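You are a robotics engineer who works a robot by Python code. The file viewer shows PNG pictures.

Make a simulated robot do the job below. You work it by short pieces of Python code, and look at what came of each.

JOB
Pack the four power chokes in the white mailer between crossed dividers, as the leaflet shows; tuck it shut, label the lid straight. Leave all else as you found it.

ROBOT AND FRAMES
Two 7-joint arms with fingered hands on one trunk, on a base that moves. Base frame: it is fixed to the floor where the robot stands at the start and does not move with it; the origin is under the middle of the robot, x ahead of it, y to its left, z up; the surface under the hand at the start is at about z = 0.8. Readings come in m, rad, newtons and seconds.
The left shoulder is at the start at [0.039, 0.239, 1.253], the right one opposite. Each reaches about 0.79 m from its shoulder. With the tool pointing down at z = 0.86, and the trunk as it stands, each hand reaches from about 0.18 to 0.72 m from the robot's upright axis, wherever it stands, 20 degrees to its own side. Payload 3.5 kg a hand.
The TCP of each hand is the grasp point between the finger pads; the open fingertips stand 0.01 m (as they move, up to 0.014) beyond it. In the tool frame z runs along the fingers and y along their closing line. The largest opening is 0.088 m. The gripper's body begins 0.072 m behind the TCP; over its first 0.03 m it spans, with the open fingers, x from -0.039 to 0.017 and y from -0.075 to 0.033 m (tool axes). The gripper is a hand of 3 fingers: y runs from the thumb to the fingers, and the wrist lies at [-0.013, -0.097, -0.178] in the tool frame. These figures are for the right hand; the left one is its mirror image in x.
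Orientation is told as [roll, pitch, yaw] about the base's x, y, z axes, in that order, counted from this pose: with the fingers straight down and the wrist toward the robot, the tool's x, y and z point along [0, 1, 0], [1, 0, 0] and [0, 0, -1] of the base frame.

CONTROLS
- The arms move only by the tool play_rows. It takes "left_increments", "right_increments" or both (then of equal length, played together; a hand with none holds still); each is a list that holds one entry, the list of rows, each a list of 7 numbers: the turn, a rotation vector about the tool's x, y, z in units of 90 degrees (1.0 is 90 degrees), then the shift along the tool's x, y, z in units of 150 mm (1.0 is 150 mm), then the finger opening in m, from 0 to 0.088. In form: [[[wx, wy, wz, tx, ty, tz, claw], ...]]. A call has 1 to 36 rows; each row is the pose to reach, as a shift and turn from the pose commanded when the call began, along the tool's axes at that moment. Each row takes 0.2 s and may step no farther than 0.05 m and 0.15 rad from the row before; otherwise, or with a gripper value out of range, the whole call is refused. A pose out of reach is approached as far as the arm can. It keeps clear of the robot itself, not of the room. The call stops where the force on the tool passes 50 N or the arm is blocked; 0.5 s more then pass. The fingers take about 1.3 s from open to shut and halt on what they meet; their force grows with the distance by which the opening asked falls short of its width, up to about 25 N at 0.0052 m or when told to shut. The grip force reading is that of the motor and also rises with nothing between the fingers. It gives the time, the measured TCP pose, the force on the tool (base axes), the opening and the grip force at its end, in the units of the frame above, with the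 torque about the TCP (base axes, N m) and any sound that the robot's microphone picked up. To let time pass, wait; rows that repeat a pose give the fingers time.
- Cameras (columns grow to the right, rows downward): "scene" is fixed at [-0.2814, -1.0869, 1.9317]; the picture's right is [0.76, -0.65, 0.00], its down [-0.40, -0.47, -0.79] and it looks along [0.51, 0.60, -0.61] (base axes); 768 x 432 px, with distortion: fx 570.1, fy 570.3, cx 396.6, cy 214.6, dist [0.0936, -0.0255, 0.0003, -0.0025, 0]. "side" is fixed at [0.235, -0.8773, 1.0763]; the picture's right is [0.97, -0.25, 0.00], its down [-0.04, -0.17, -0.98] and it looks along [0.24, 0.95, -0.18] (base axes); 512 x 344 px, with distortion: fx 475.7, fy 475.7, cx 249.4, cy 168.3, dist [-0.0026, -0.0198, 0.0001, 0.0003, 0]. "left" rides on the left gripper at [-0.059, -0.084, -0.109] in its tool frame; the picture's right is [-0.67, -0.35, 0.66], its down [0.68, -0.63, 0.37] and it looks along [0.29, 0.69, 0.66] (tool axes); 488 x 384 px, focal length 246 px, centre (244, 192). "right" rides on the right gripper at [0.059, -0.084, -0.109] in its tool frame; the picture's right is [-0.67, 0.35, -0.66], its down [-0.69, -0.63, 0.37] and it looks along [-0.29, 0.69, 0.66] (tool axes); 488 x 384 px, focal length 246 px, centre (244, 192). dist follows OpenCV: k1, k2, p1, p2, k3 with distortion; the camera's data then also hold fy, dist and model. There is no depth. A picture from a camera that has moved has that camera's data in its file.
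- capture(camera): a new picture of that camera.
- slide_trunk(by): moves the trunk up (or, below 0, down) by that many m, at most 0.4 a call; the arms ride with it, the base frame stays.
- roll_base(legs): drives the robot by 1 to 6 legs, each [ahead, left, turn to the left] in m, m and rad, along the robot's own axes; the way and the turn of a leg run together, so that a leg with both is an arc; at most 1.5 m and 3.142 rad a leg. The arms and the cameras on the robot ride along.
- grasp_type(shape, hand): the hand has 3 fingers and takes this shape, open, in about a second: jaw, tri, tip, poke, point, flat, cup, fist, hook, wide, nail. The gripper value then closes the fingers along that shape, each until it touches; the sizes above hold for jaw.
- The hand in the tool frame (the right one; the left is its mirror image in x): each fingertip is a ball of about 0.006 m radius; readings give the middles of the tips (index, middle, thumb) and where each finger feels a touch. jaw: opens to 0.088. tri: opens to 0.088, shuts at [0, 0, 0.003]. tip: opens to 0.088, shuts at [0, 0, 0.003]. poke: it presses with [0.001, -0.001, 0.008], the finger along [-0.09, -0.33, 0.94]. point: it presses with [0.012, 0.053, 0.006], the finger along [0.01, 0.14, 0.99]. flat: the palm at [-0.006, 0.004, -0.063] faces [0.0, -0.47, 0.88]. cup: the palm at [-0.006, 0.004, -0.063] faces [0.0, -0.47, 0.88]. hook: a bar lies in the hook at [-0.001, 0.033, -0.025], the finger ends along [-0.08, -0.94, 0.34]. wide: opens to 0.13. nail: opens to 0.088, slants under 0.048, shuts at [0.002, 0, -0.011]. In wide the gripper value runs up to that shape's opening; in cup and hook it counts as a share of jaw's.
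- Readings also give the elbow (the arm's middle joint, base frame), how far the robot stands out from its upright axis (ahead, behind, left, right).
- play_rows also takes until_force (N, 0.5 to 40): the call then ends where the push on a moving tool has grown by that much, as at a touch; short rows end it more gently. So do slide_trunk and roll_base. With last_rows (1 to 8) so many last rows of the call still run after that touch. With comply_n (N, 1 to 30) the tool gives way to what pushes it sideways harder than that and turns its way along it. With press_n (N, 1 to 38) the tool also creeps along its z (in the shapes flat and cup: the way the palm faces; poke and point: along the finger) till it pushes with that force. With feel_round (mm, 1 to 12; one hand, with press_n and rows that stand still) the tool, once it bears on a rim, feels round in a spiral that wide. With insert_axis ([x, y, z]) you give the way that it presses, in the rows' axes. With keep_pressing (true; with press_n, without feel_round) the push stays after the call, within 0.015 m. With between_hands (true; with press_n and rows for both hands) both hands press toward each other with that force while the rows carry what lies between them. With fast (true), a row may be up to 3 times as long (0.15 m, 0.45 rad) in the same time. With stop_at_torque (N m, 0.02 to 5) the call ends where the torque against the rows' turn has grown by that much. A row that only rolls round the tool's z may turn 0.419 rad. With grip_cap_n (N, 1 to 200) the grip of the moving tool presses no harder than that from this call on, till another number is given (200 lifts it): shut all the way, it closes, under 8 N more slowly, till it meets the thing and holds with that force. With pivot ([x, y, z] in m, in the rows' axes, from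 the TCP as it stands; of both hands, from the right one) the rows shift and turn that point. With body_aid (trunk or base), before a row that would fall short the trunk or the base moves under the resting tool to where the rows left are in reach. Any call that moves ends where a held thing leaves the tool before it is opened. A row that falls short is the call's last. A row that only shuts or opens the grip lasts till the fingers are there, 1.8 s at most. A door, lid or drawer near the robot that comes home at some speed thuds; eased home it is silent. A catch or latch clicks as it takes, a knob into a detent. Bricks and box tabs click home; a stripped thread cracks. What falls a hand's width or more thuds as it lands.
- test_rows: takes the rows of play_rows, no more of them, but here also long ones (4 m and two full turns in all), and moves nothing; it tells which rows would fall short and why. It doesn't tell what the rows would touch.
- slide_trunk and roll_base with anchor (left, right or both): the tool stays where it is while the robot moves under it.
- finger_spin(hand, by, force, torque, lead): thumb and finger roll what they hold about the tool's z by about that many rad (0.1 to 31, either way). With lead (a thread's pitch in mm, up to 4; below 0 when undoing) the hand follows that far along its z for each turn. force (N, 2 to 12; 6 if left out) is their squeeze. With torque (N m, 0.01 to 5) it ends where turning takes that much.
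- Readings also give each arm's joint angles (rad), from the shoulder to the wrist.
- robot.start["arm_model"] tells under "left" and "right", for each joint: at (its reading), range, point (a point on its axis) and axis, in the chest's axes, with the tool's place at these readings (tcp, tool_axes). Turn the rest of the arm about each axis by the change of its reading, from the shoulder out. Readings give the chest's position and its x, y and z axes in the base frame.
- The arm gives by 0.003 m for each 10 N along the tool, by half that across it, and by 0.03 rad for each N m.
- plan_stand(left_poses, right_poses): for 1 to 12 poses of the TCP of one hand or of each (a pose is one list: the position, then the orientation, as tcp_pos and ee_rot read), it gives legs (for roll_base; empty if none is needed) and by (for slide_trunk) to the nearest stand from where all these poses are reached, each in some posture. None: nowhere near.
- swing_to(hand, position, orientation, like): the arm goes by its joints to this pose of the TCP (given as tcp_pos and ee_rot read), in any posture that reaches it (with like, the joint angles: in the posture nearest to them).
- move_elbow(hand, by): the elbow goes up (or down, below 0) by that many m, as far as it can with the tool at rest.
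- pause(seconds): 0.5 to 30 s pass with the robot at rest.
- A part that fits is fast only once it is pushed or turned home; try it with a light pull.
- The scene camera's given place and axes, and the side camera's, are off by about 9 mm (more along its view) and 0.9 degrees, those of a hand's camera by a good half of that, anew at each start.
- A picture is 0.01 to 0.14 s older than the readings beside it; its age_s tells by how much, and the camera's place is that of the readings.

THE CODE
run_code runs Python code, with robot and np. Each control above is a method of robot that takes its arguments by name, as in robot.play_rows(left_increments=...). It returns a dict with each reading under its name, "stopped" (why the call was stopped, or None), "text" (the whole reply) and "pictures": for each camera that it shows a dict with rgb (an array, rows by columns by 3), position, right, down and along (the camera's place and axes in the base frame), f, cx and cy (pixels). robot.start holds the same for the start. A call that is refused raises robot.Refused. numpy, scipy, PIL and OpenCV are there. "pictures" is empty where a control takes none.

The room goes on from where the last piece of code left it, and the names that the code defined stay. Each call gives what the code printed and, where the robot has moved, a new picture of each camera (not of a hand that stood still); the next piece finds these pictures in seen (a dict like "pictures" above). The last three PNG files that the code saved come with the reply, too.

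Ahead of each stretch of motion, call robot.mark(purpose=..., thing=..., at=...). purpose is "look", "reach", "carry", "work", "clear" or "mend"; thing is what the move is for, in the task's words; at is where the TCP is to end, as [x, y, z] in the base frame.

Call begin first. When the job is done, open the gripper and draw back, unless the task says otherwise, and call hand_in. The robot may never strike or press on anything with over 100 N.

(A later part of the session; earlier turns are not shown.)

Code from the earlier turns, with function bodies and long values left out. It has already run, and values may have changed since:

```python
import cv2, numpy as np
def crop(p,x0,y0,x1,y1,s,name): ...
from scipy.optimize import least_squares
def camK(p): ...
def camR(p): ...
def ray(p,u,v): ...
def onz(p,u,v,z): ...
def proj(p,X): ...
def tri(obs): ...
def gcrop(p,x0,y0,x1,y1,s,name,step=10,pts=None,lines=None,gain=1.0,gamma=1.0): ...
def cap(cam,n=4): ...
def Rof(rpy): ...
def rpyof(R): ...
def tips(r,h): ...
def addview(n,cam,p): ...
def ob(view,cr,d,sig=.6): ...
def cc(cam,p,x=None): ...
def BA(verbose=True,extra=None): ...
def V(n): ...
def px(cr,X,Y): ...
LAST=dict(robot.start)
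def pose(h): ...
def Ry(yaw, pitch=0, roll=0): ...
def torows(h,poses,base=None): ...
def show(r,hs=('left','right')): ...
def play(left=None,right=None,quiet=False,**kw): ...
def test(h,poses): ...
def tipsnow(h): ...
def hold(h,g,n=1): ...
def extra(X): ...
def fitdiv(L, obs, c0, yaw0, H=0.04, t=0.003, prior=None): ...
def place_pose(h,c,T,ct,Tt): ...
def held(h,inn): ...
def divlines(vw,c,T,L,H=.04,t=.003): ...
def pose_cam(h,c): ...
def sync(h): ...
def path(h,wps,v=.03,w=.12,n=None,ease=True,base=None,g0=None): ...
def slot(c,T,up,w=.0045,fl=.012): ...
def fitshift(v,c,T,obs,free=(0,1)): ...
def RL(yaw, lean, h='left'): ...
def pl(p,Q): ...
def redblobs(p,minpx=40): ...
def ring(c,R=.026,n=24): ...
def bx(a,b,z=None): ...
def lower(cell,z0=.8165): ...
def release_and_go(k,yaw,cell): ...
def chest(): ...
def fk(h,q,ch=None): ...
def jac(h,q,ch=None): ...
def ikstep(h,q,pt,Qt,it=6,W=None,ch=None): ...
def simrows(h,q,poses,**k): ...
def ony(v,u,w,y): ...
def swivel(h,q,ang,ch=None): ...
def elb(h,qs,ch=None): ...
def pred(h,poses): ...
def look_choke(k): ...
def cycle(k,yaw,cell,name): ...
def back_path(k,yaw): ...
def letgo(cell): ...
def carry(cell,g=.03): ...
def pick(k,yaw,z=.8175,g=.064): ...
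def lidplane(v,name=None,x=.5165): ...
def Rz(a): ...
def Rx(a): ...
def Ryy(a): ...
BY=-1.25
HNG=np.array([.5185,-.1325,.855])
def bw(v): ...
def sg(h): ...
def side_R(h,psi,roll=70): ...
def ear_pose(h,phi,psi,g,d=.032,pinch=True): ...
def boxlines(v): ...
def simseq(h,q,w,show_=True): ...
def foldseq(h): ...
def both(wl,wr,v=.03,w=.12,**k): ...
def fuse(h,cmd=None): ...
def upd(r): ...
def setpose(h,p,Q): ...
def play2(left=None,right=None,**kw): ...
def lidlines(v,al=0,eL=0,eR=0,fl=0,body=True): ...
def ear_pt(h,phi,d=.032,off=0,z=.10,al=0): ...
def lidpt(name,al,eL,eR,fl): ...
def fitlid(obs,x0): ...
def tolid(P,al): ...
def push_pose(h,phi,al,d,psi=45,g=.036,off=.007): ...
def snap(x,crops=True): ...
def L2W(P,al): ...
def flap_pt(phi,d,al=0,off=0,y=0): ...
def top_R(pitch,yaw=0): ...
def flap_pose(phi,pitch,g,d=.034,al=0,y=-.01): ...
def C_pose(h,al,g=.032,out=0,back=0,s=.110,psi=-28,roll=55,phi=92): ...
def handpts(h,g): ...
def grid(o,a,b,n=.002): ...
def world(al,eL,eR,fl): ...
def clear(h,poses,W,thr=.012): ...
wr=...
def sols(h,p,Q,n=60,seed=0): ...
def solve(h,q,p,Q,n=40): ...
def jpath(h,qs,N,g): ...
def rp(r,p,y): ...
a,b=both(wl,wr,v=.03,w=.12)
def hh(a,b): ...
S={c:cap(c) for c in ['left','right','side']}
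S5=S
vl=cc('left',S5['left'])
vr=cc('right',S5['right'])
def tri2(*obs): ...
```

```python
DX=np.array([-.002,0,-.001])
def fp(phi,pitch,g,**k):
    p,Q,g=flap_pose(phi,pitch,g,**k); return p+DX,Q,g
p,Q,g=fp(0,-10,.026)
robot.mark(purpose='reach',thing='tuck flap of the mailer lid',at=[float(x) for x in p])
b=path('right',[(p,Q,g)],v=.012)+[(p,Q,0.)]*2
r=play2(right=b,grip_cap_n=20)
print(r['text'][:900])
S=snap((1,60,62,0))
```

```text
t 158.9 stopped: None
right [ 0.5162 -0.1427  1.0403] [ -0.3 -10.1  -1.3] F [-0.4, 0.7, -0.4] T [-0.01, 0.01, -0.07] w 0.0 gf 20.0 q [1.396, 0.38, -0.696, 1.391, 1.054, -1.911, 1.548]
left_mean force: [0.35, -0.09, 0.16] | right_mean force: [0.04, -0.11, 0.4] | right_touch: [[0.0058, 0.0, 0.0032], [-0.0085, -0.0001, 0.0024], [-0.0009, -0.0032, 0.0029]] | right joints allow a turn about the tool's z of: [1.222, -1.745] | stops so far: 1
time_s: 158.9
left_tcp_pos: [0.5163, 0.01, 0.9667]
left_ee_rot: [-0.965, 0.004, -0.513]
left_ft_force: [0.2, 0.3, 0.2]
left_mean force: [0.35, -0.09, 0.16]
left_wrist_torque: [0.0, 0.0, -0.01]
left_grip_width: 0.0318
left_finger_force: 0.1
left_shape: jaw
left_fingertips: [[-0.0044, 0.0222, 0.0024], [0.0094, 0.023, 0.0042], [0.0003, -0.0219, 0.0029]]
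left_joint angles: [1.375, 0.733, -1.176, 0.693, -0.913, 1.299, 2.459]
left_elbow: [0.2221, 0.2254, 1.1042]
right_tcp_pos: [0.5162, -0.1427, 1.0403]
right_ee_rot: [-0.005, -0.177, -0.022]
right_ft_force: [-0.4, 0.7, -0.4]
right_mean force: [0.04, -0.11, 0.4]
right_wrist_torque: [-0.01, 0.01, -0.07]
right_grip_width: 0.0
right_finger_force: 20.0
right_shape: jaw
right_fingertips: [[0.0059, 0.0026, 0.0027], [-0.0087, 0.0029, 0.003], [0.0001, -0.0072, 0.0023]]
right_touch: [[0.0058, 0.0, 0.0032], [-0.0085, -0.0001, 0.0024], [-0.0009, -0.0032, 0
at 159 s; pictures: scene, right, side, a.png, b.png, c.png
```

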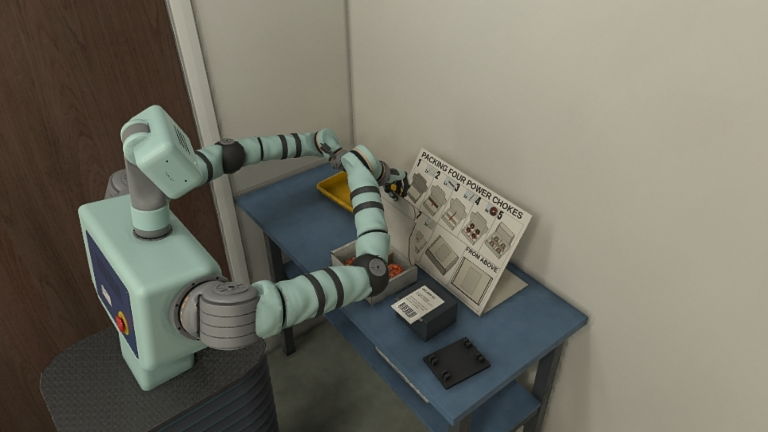

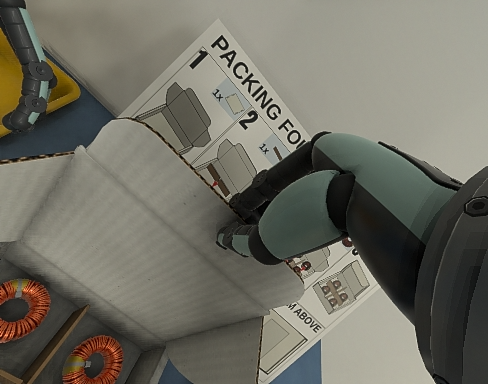

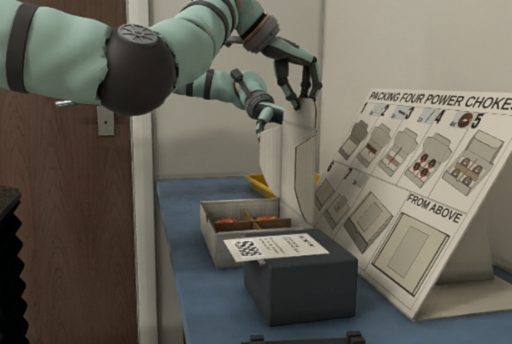

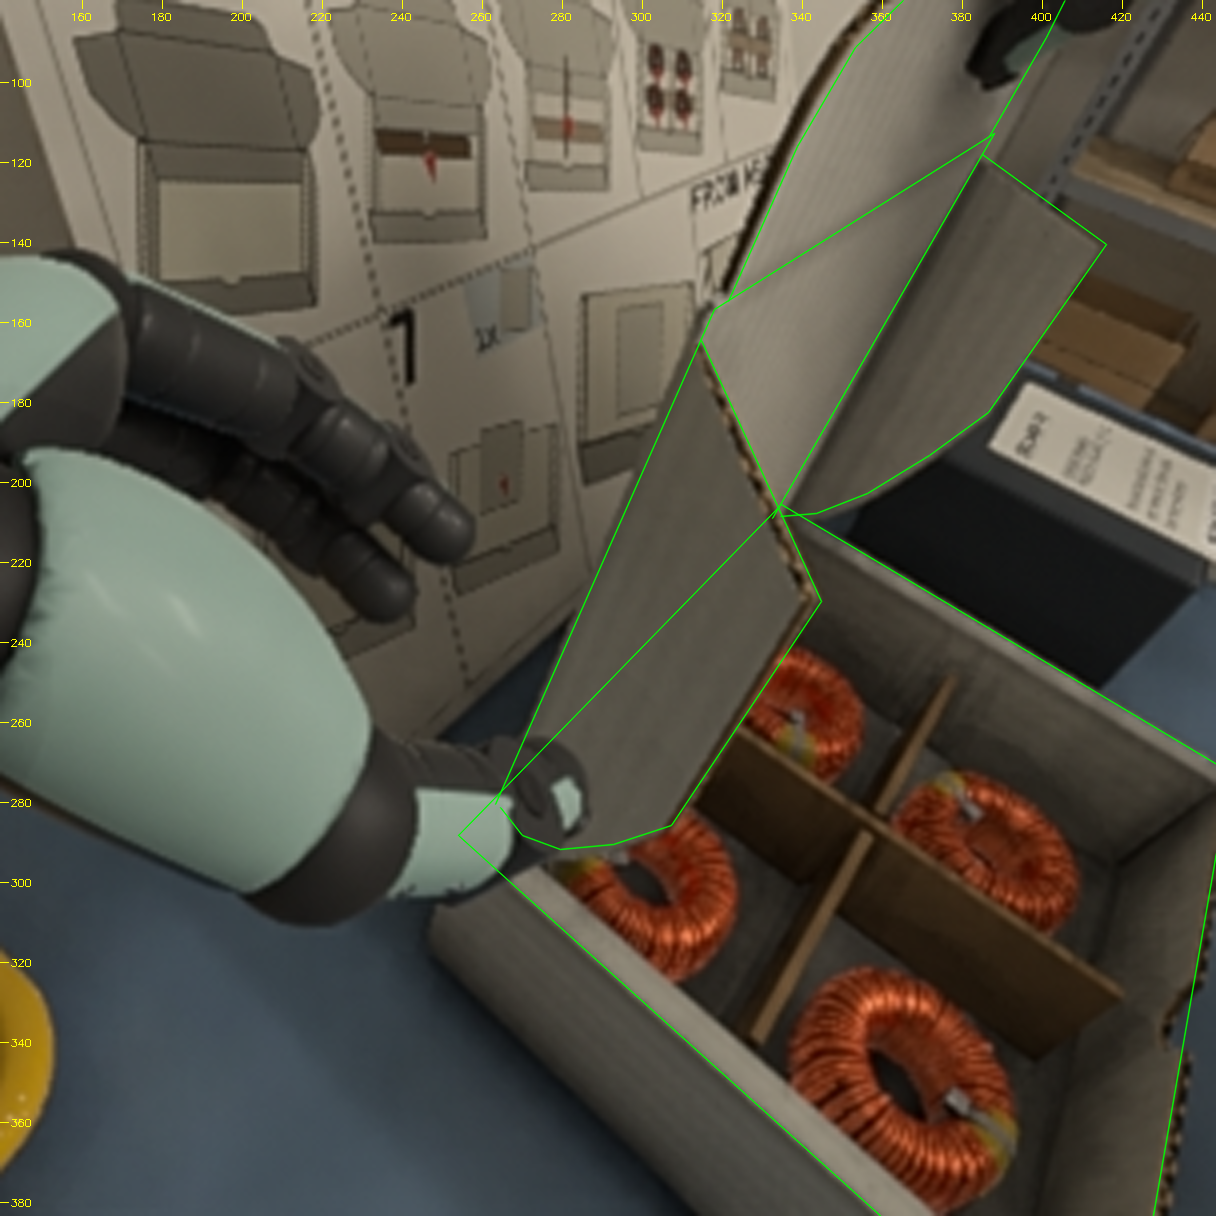

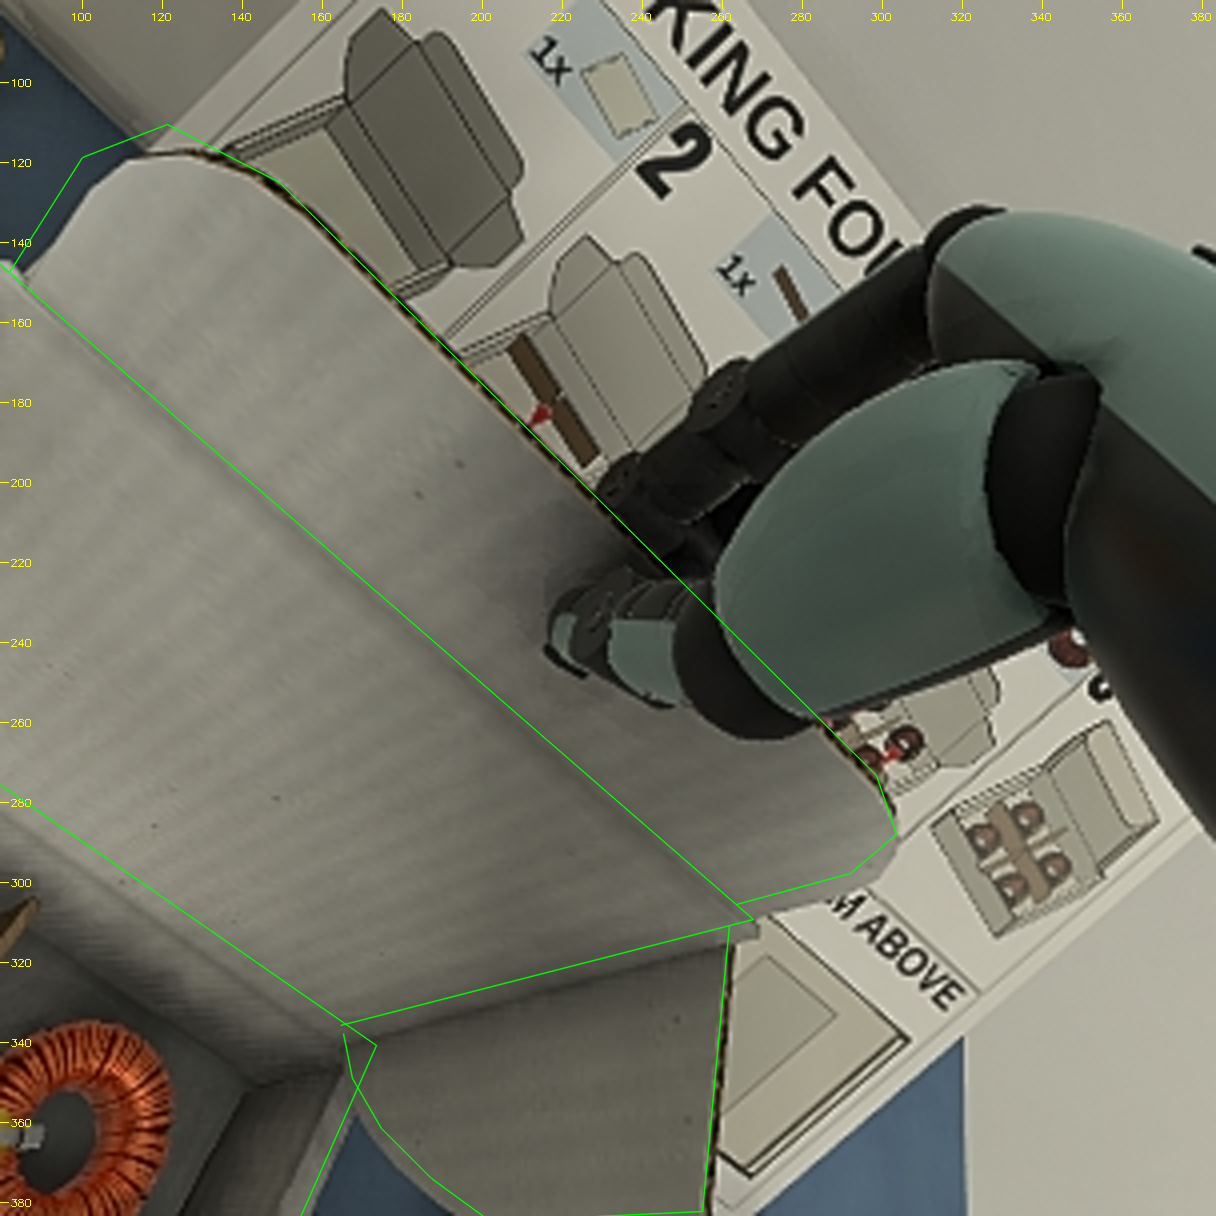

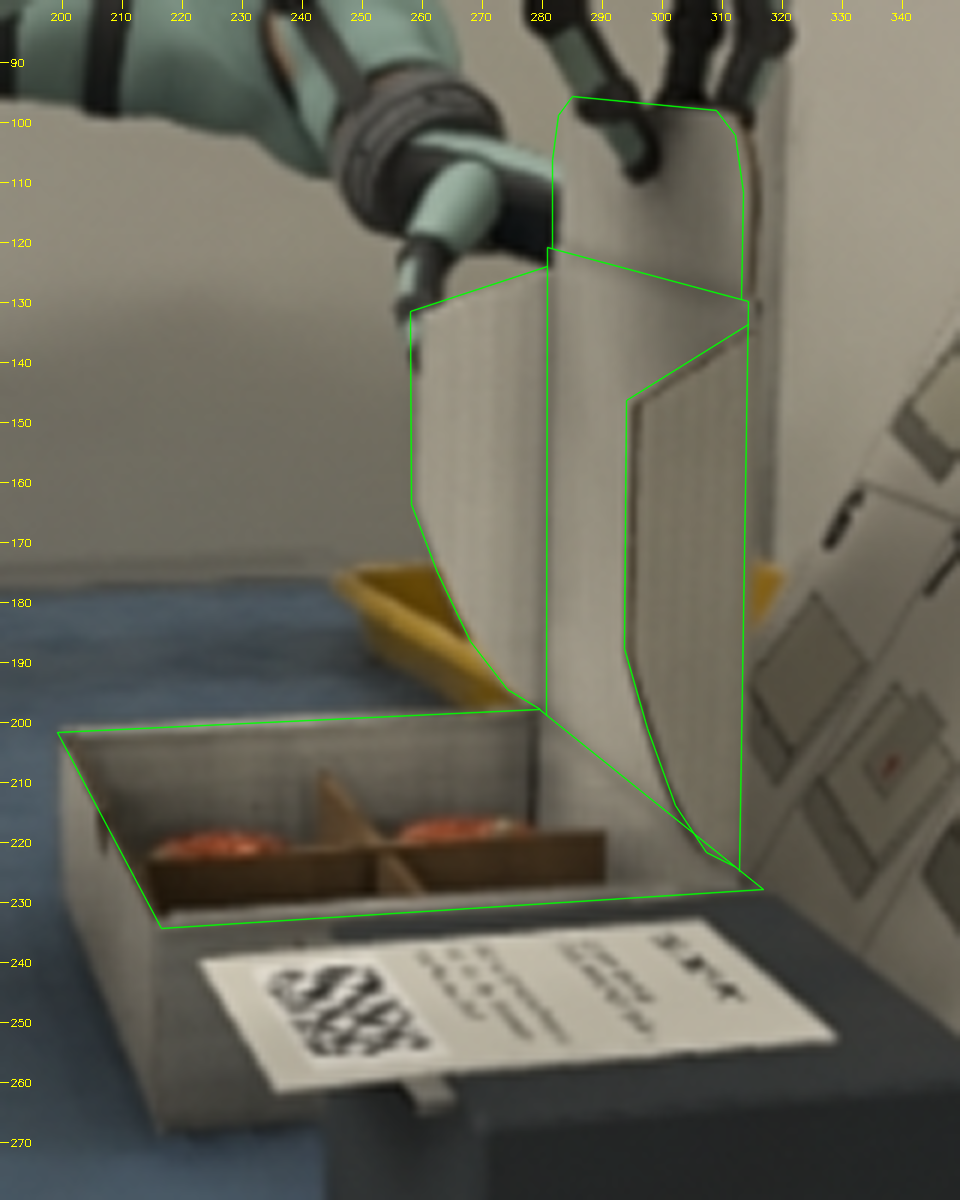

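```python
p0,Q0=pose('right'); cp0=p0+Q0@np.array([0,-.0016,.003]); CR=np.array([cp0[0]+.0005,cp0[1],1.0040]); print(cp0,CR)
def fold(phi,g=0.,pitch=None,dd=0):
    Rf=Rz(BY)@Ryy(-phi)@Rz(-BY); pitch=-10-phi*.8 if pitch is None else pitch
    c=CR+Rf@(cp0-CR+[0,0,dd]); Q=Rz(BY)@Ryy(pitch+10)@Rz(-BY)@Q0
    return c-Q@np.array([0,-.0016,.003]),Q,g
print(fold(90)[0],flap_pose(90,-82,0)[0])
# hand leads the flap at first so the pinch gives the bending torque
pit=lambda phi:np.interp(phi,[0,20,50,92],[-10,-30,-56,-84])
b=[fold(f,pitch=pit(f)) for f in (2,7,13,20,27,34,41,47,50)]
robot.mark(purpose='work',thing='tuck flap: fold it in',at=[float(x) for x in fold(92,pitch=-84)[0]])
clear('right',[fold(f,pitch=pit(f)) for f in range(0,93,4)],{k:v for k,v in world(0,60,62,0).items() if k!='flap'})
r=play2(right=b,until_force=10)
S=snap((0,60,62,50))
```

```text
[ 0.5155 -0.1431  1.0372] [ 0.516  -0.1431  1.004 ]
[ 0.4801 -0.1423  1.0055] [ 0.4815 -0.1417  1.0064]
right {}
t 161.3 stopped: stopped in row 9 (right hand): the force on the tool changed by as much as was asked; the commanded pose now lies on the row's line, as far along as the tool got
right [ 0.4907 -0.1416  1.0358] [  0.3 -49.8  -1.8] F [-1.1, -0.3, 1.2] T [0.04, 0.09, -0.01] w 0.0 gf 20.1 q [1.171, 0.492, -0.99, 1.799, 0.199, -1.717, 1.864]
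right_touch: [[0.0057, 0.005, -0.0092], [-0.0089, 0.0015, 0.0008], [0.0, -0.0027, 0.0033]] | right joints allow a turn about the tool's z of: [1.396, -1.92] | stops so far: 1 | stopped in row 9 (right hand): the force on the tool changed by as much as was asked; the commanded pose now lies on the row's line, as far along as the tool got
at 161 s; pictures: scene, right, side, a.png, b.png, c.png
```

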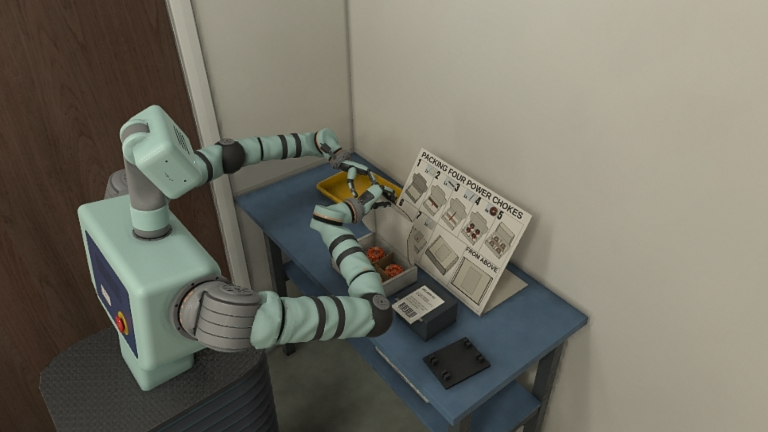

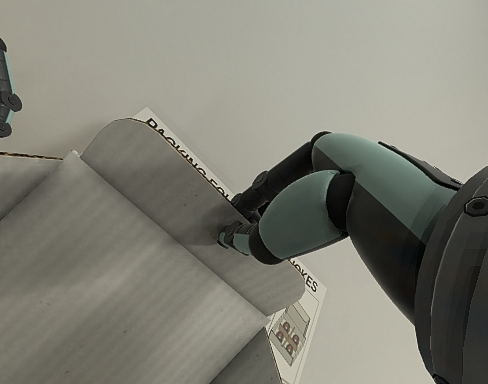

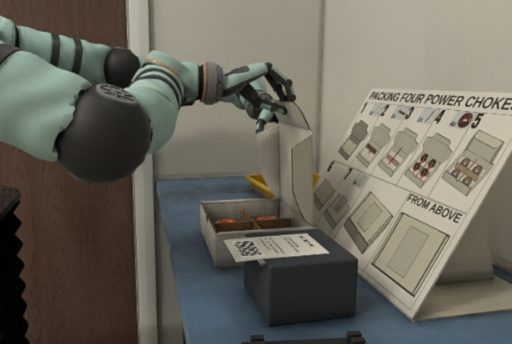

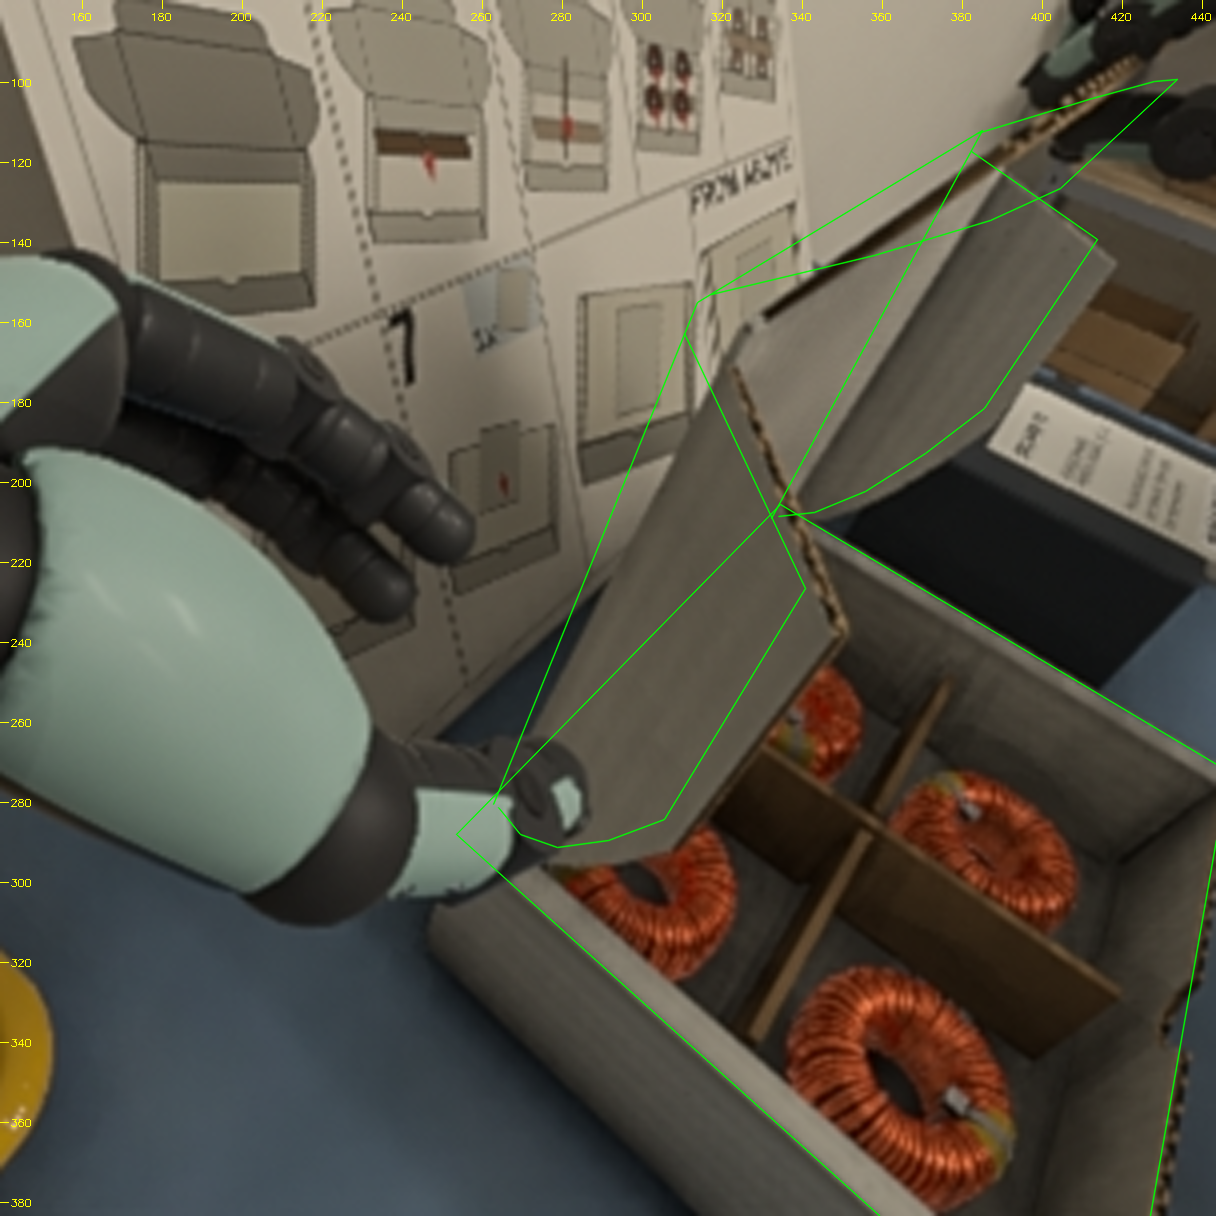

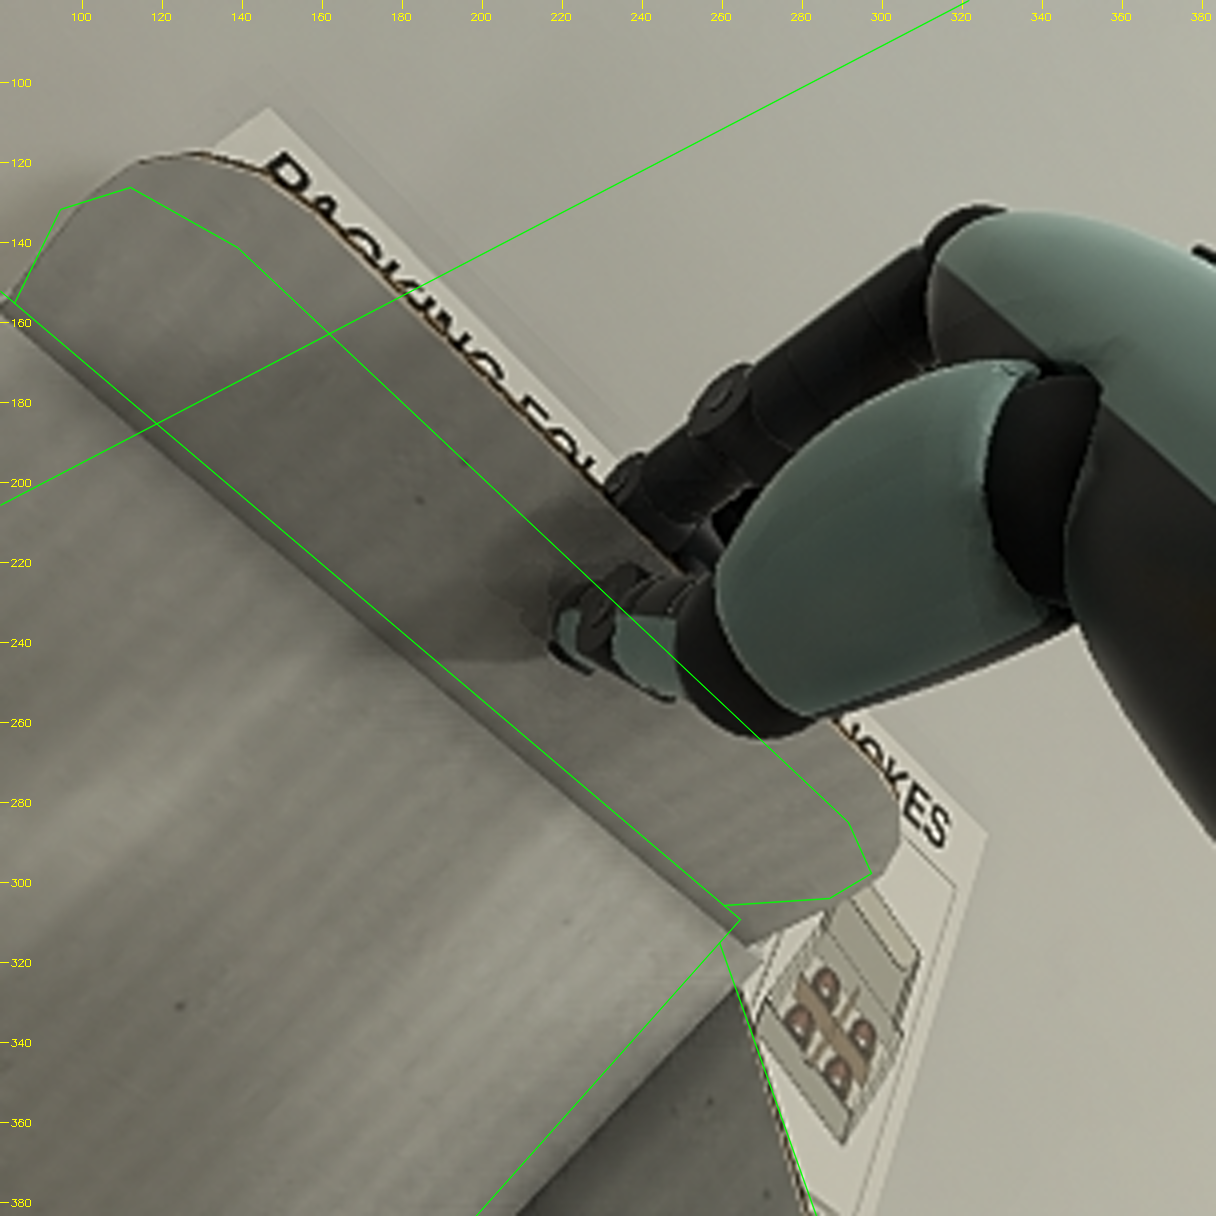

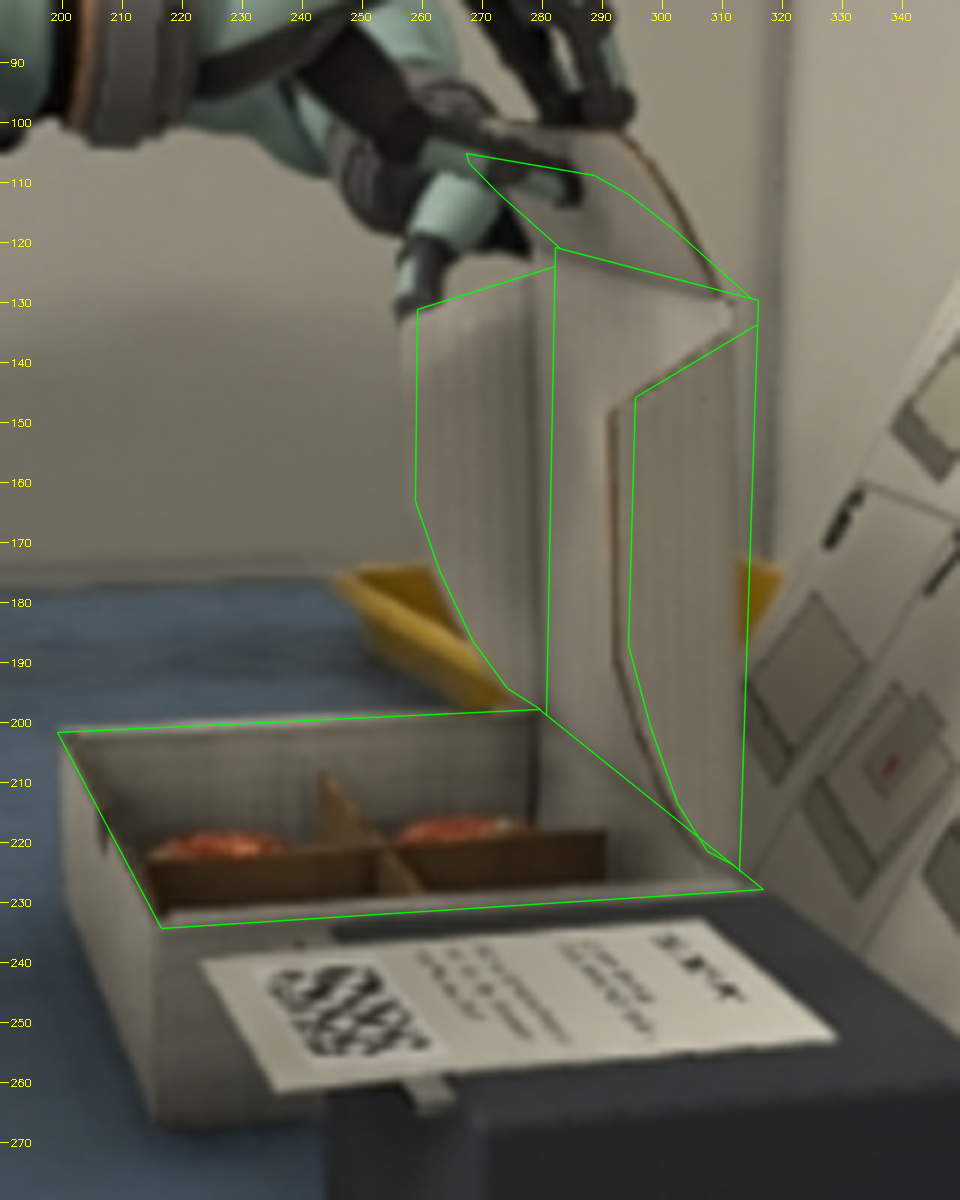

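```python
p1,Q1=pose('right'); tp=np.array([0,-.001,.002]); c1=p1+Q1@tp; print(c1)
def fold2(phi,pitch,g=0.,d=.035):
    cr=np.array([np.interp(phi,[33,70],[.5107,.5135]),c1[1]-.0004,1.0040]); f=np.radians(phi)
    c=cr+Rz(BY)@np.array([-np.sin(f),0,np.cos(f)])*d; Q=top_R(pitch)
    return c-Q@tp,Q,g
print(fold2(33,-50)[0],p1)
pit=lambda phi:np.interp(phi,[33,45,58,70,82,93],[-50,-62,-74,-82,-86,-87])
b=[fold2(f,pit(f)) for f in (36,42,49,56,63,70,77,84,90,93)]
clear('right',b,{k:v for k,v in world(0,60,62,0).items() if k!='flap'},thr=.03); pred('right',b)
robot.mark(purpose='work',thing='tuck flap: fold it in',at=[float(x) for x in b[-1][0]])
r=play2(right=b,until_force=14,grip_cap_n=10)
S=snap((1.5,60,62,91))
```

```text
[ 0.492  -0.1415  1.0337]
[ 0.4908 -0.1415  1.0354] [ 0.4911 -0.1415  1.0358]
right {}
pred elbow y -0.425 -0.408 z min 0.985 end [ 0.1884 -0.408   0.9847] margin [1.81 0.83 1.28 0.72 2.19 1.12 0.58]
t 163.6 stopped: None
right [ 0.474  -0.1406  1.0041] [ -1.2 -87.4  -0.1] F [-1.8, 1.8, 4.7] T [-0.03, -0.03, 0.03] w 0.0 gf 10.2 q [1.063, 0.431, -1.295, 1.503, -0.667, -1.758, 2.416]
right_touch: [[0.0032, 0.0006, 0.0037], [-0.0095, 0.0001, 0.0038], [0.0006, -0.0018, 0.0022]] | right joints allow a turn about the tool's z of: [1.047, -2.793] | stops so far: 1
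at 164 s; pictures: scene, right, side, a.png, b.png, c.png
```

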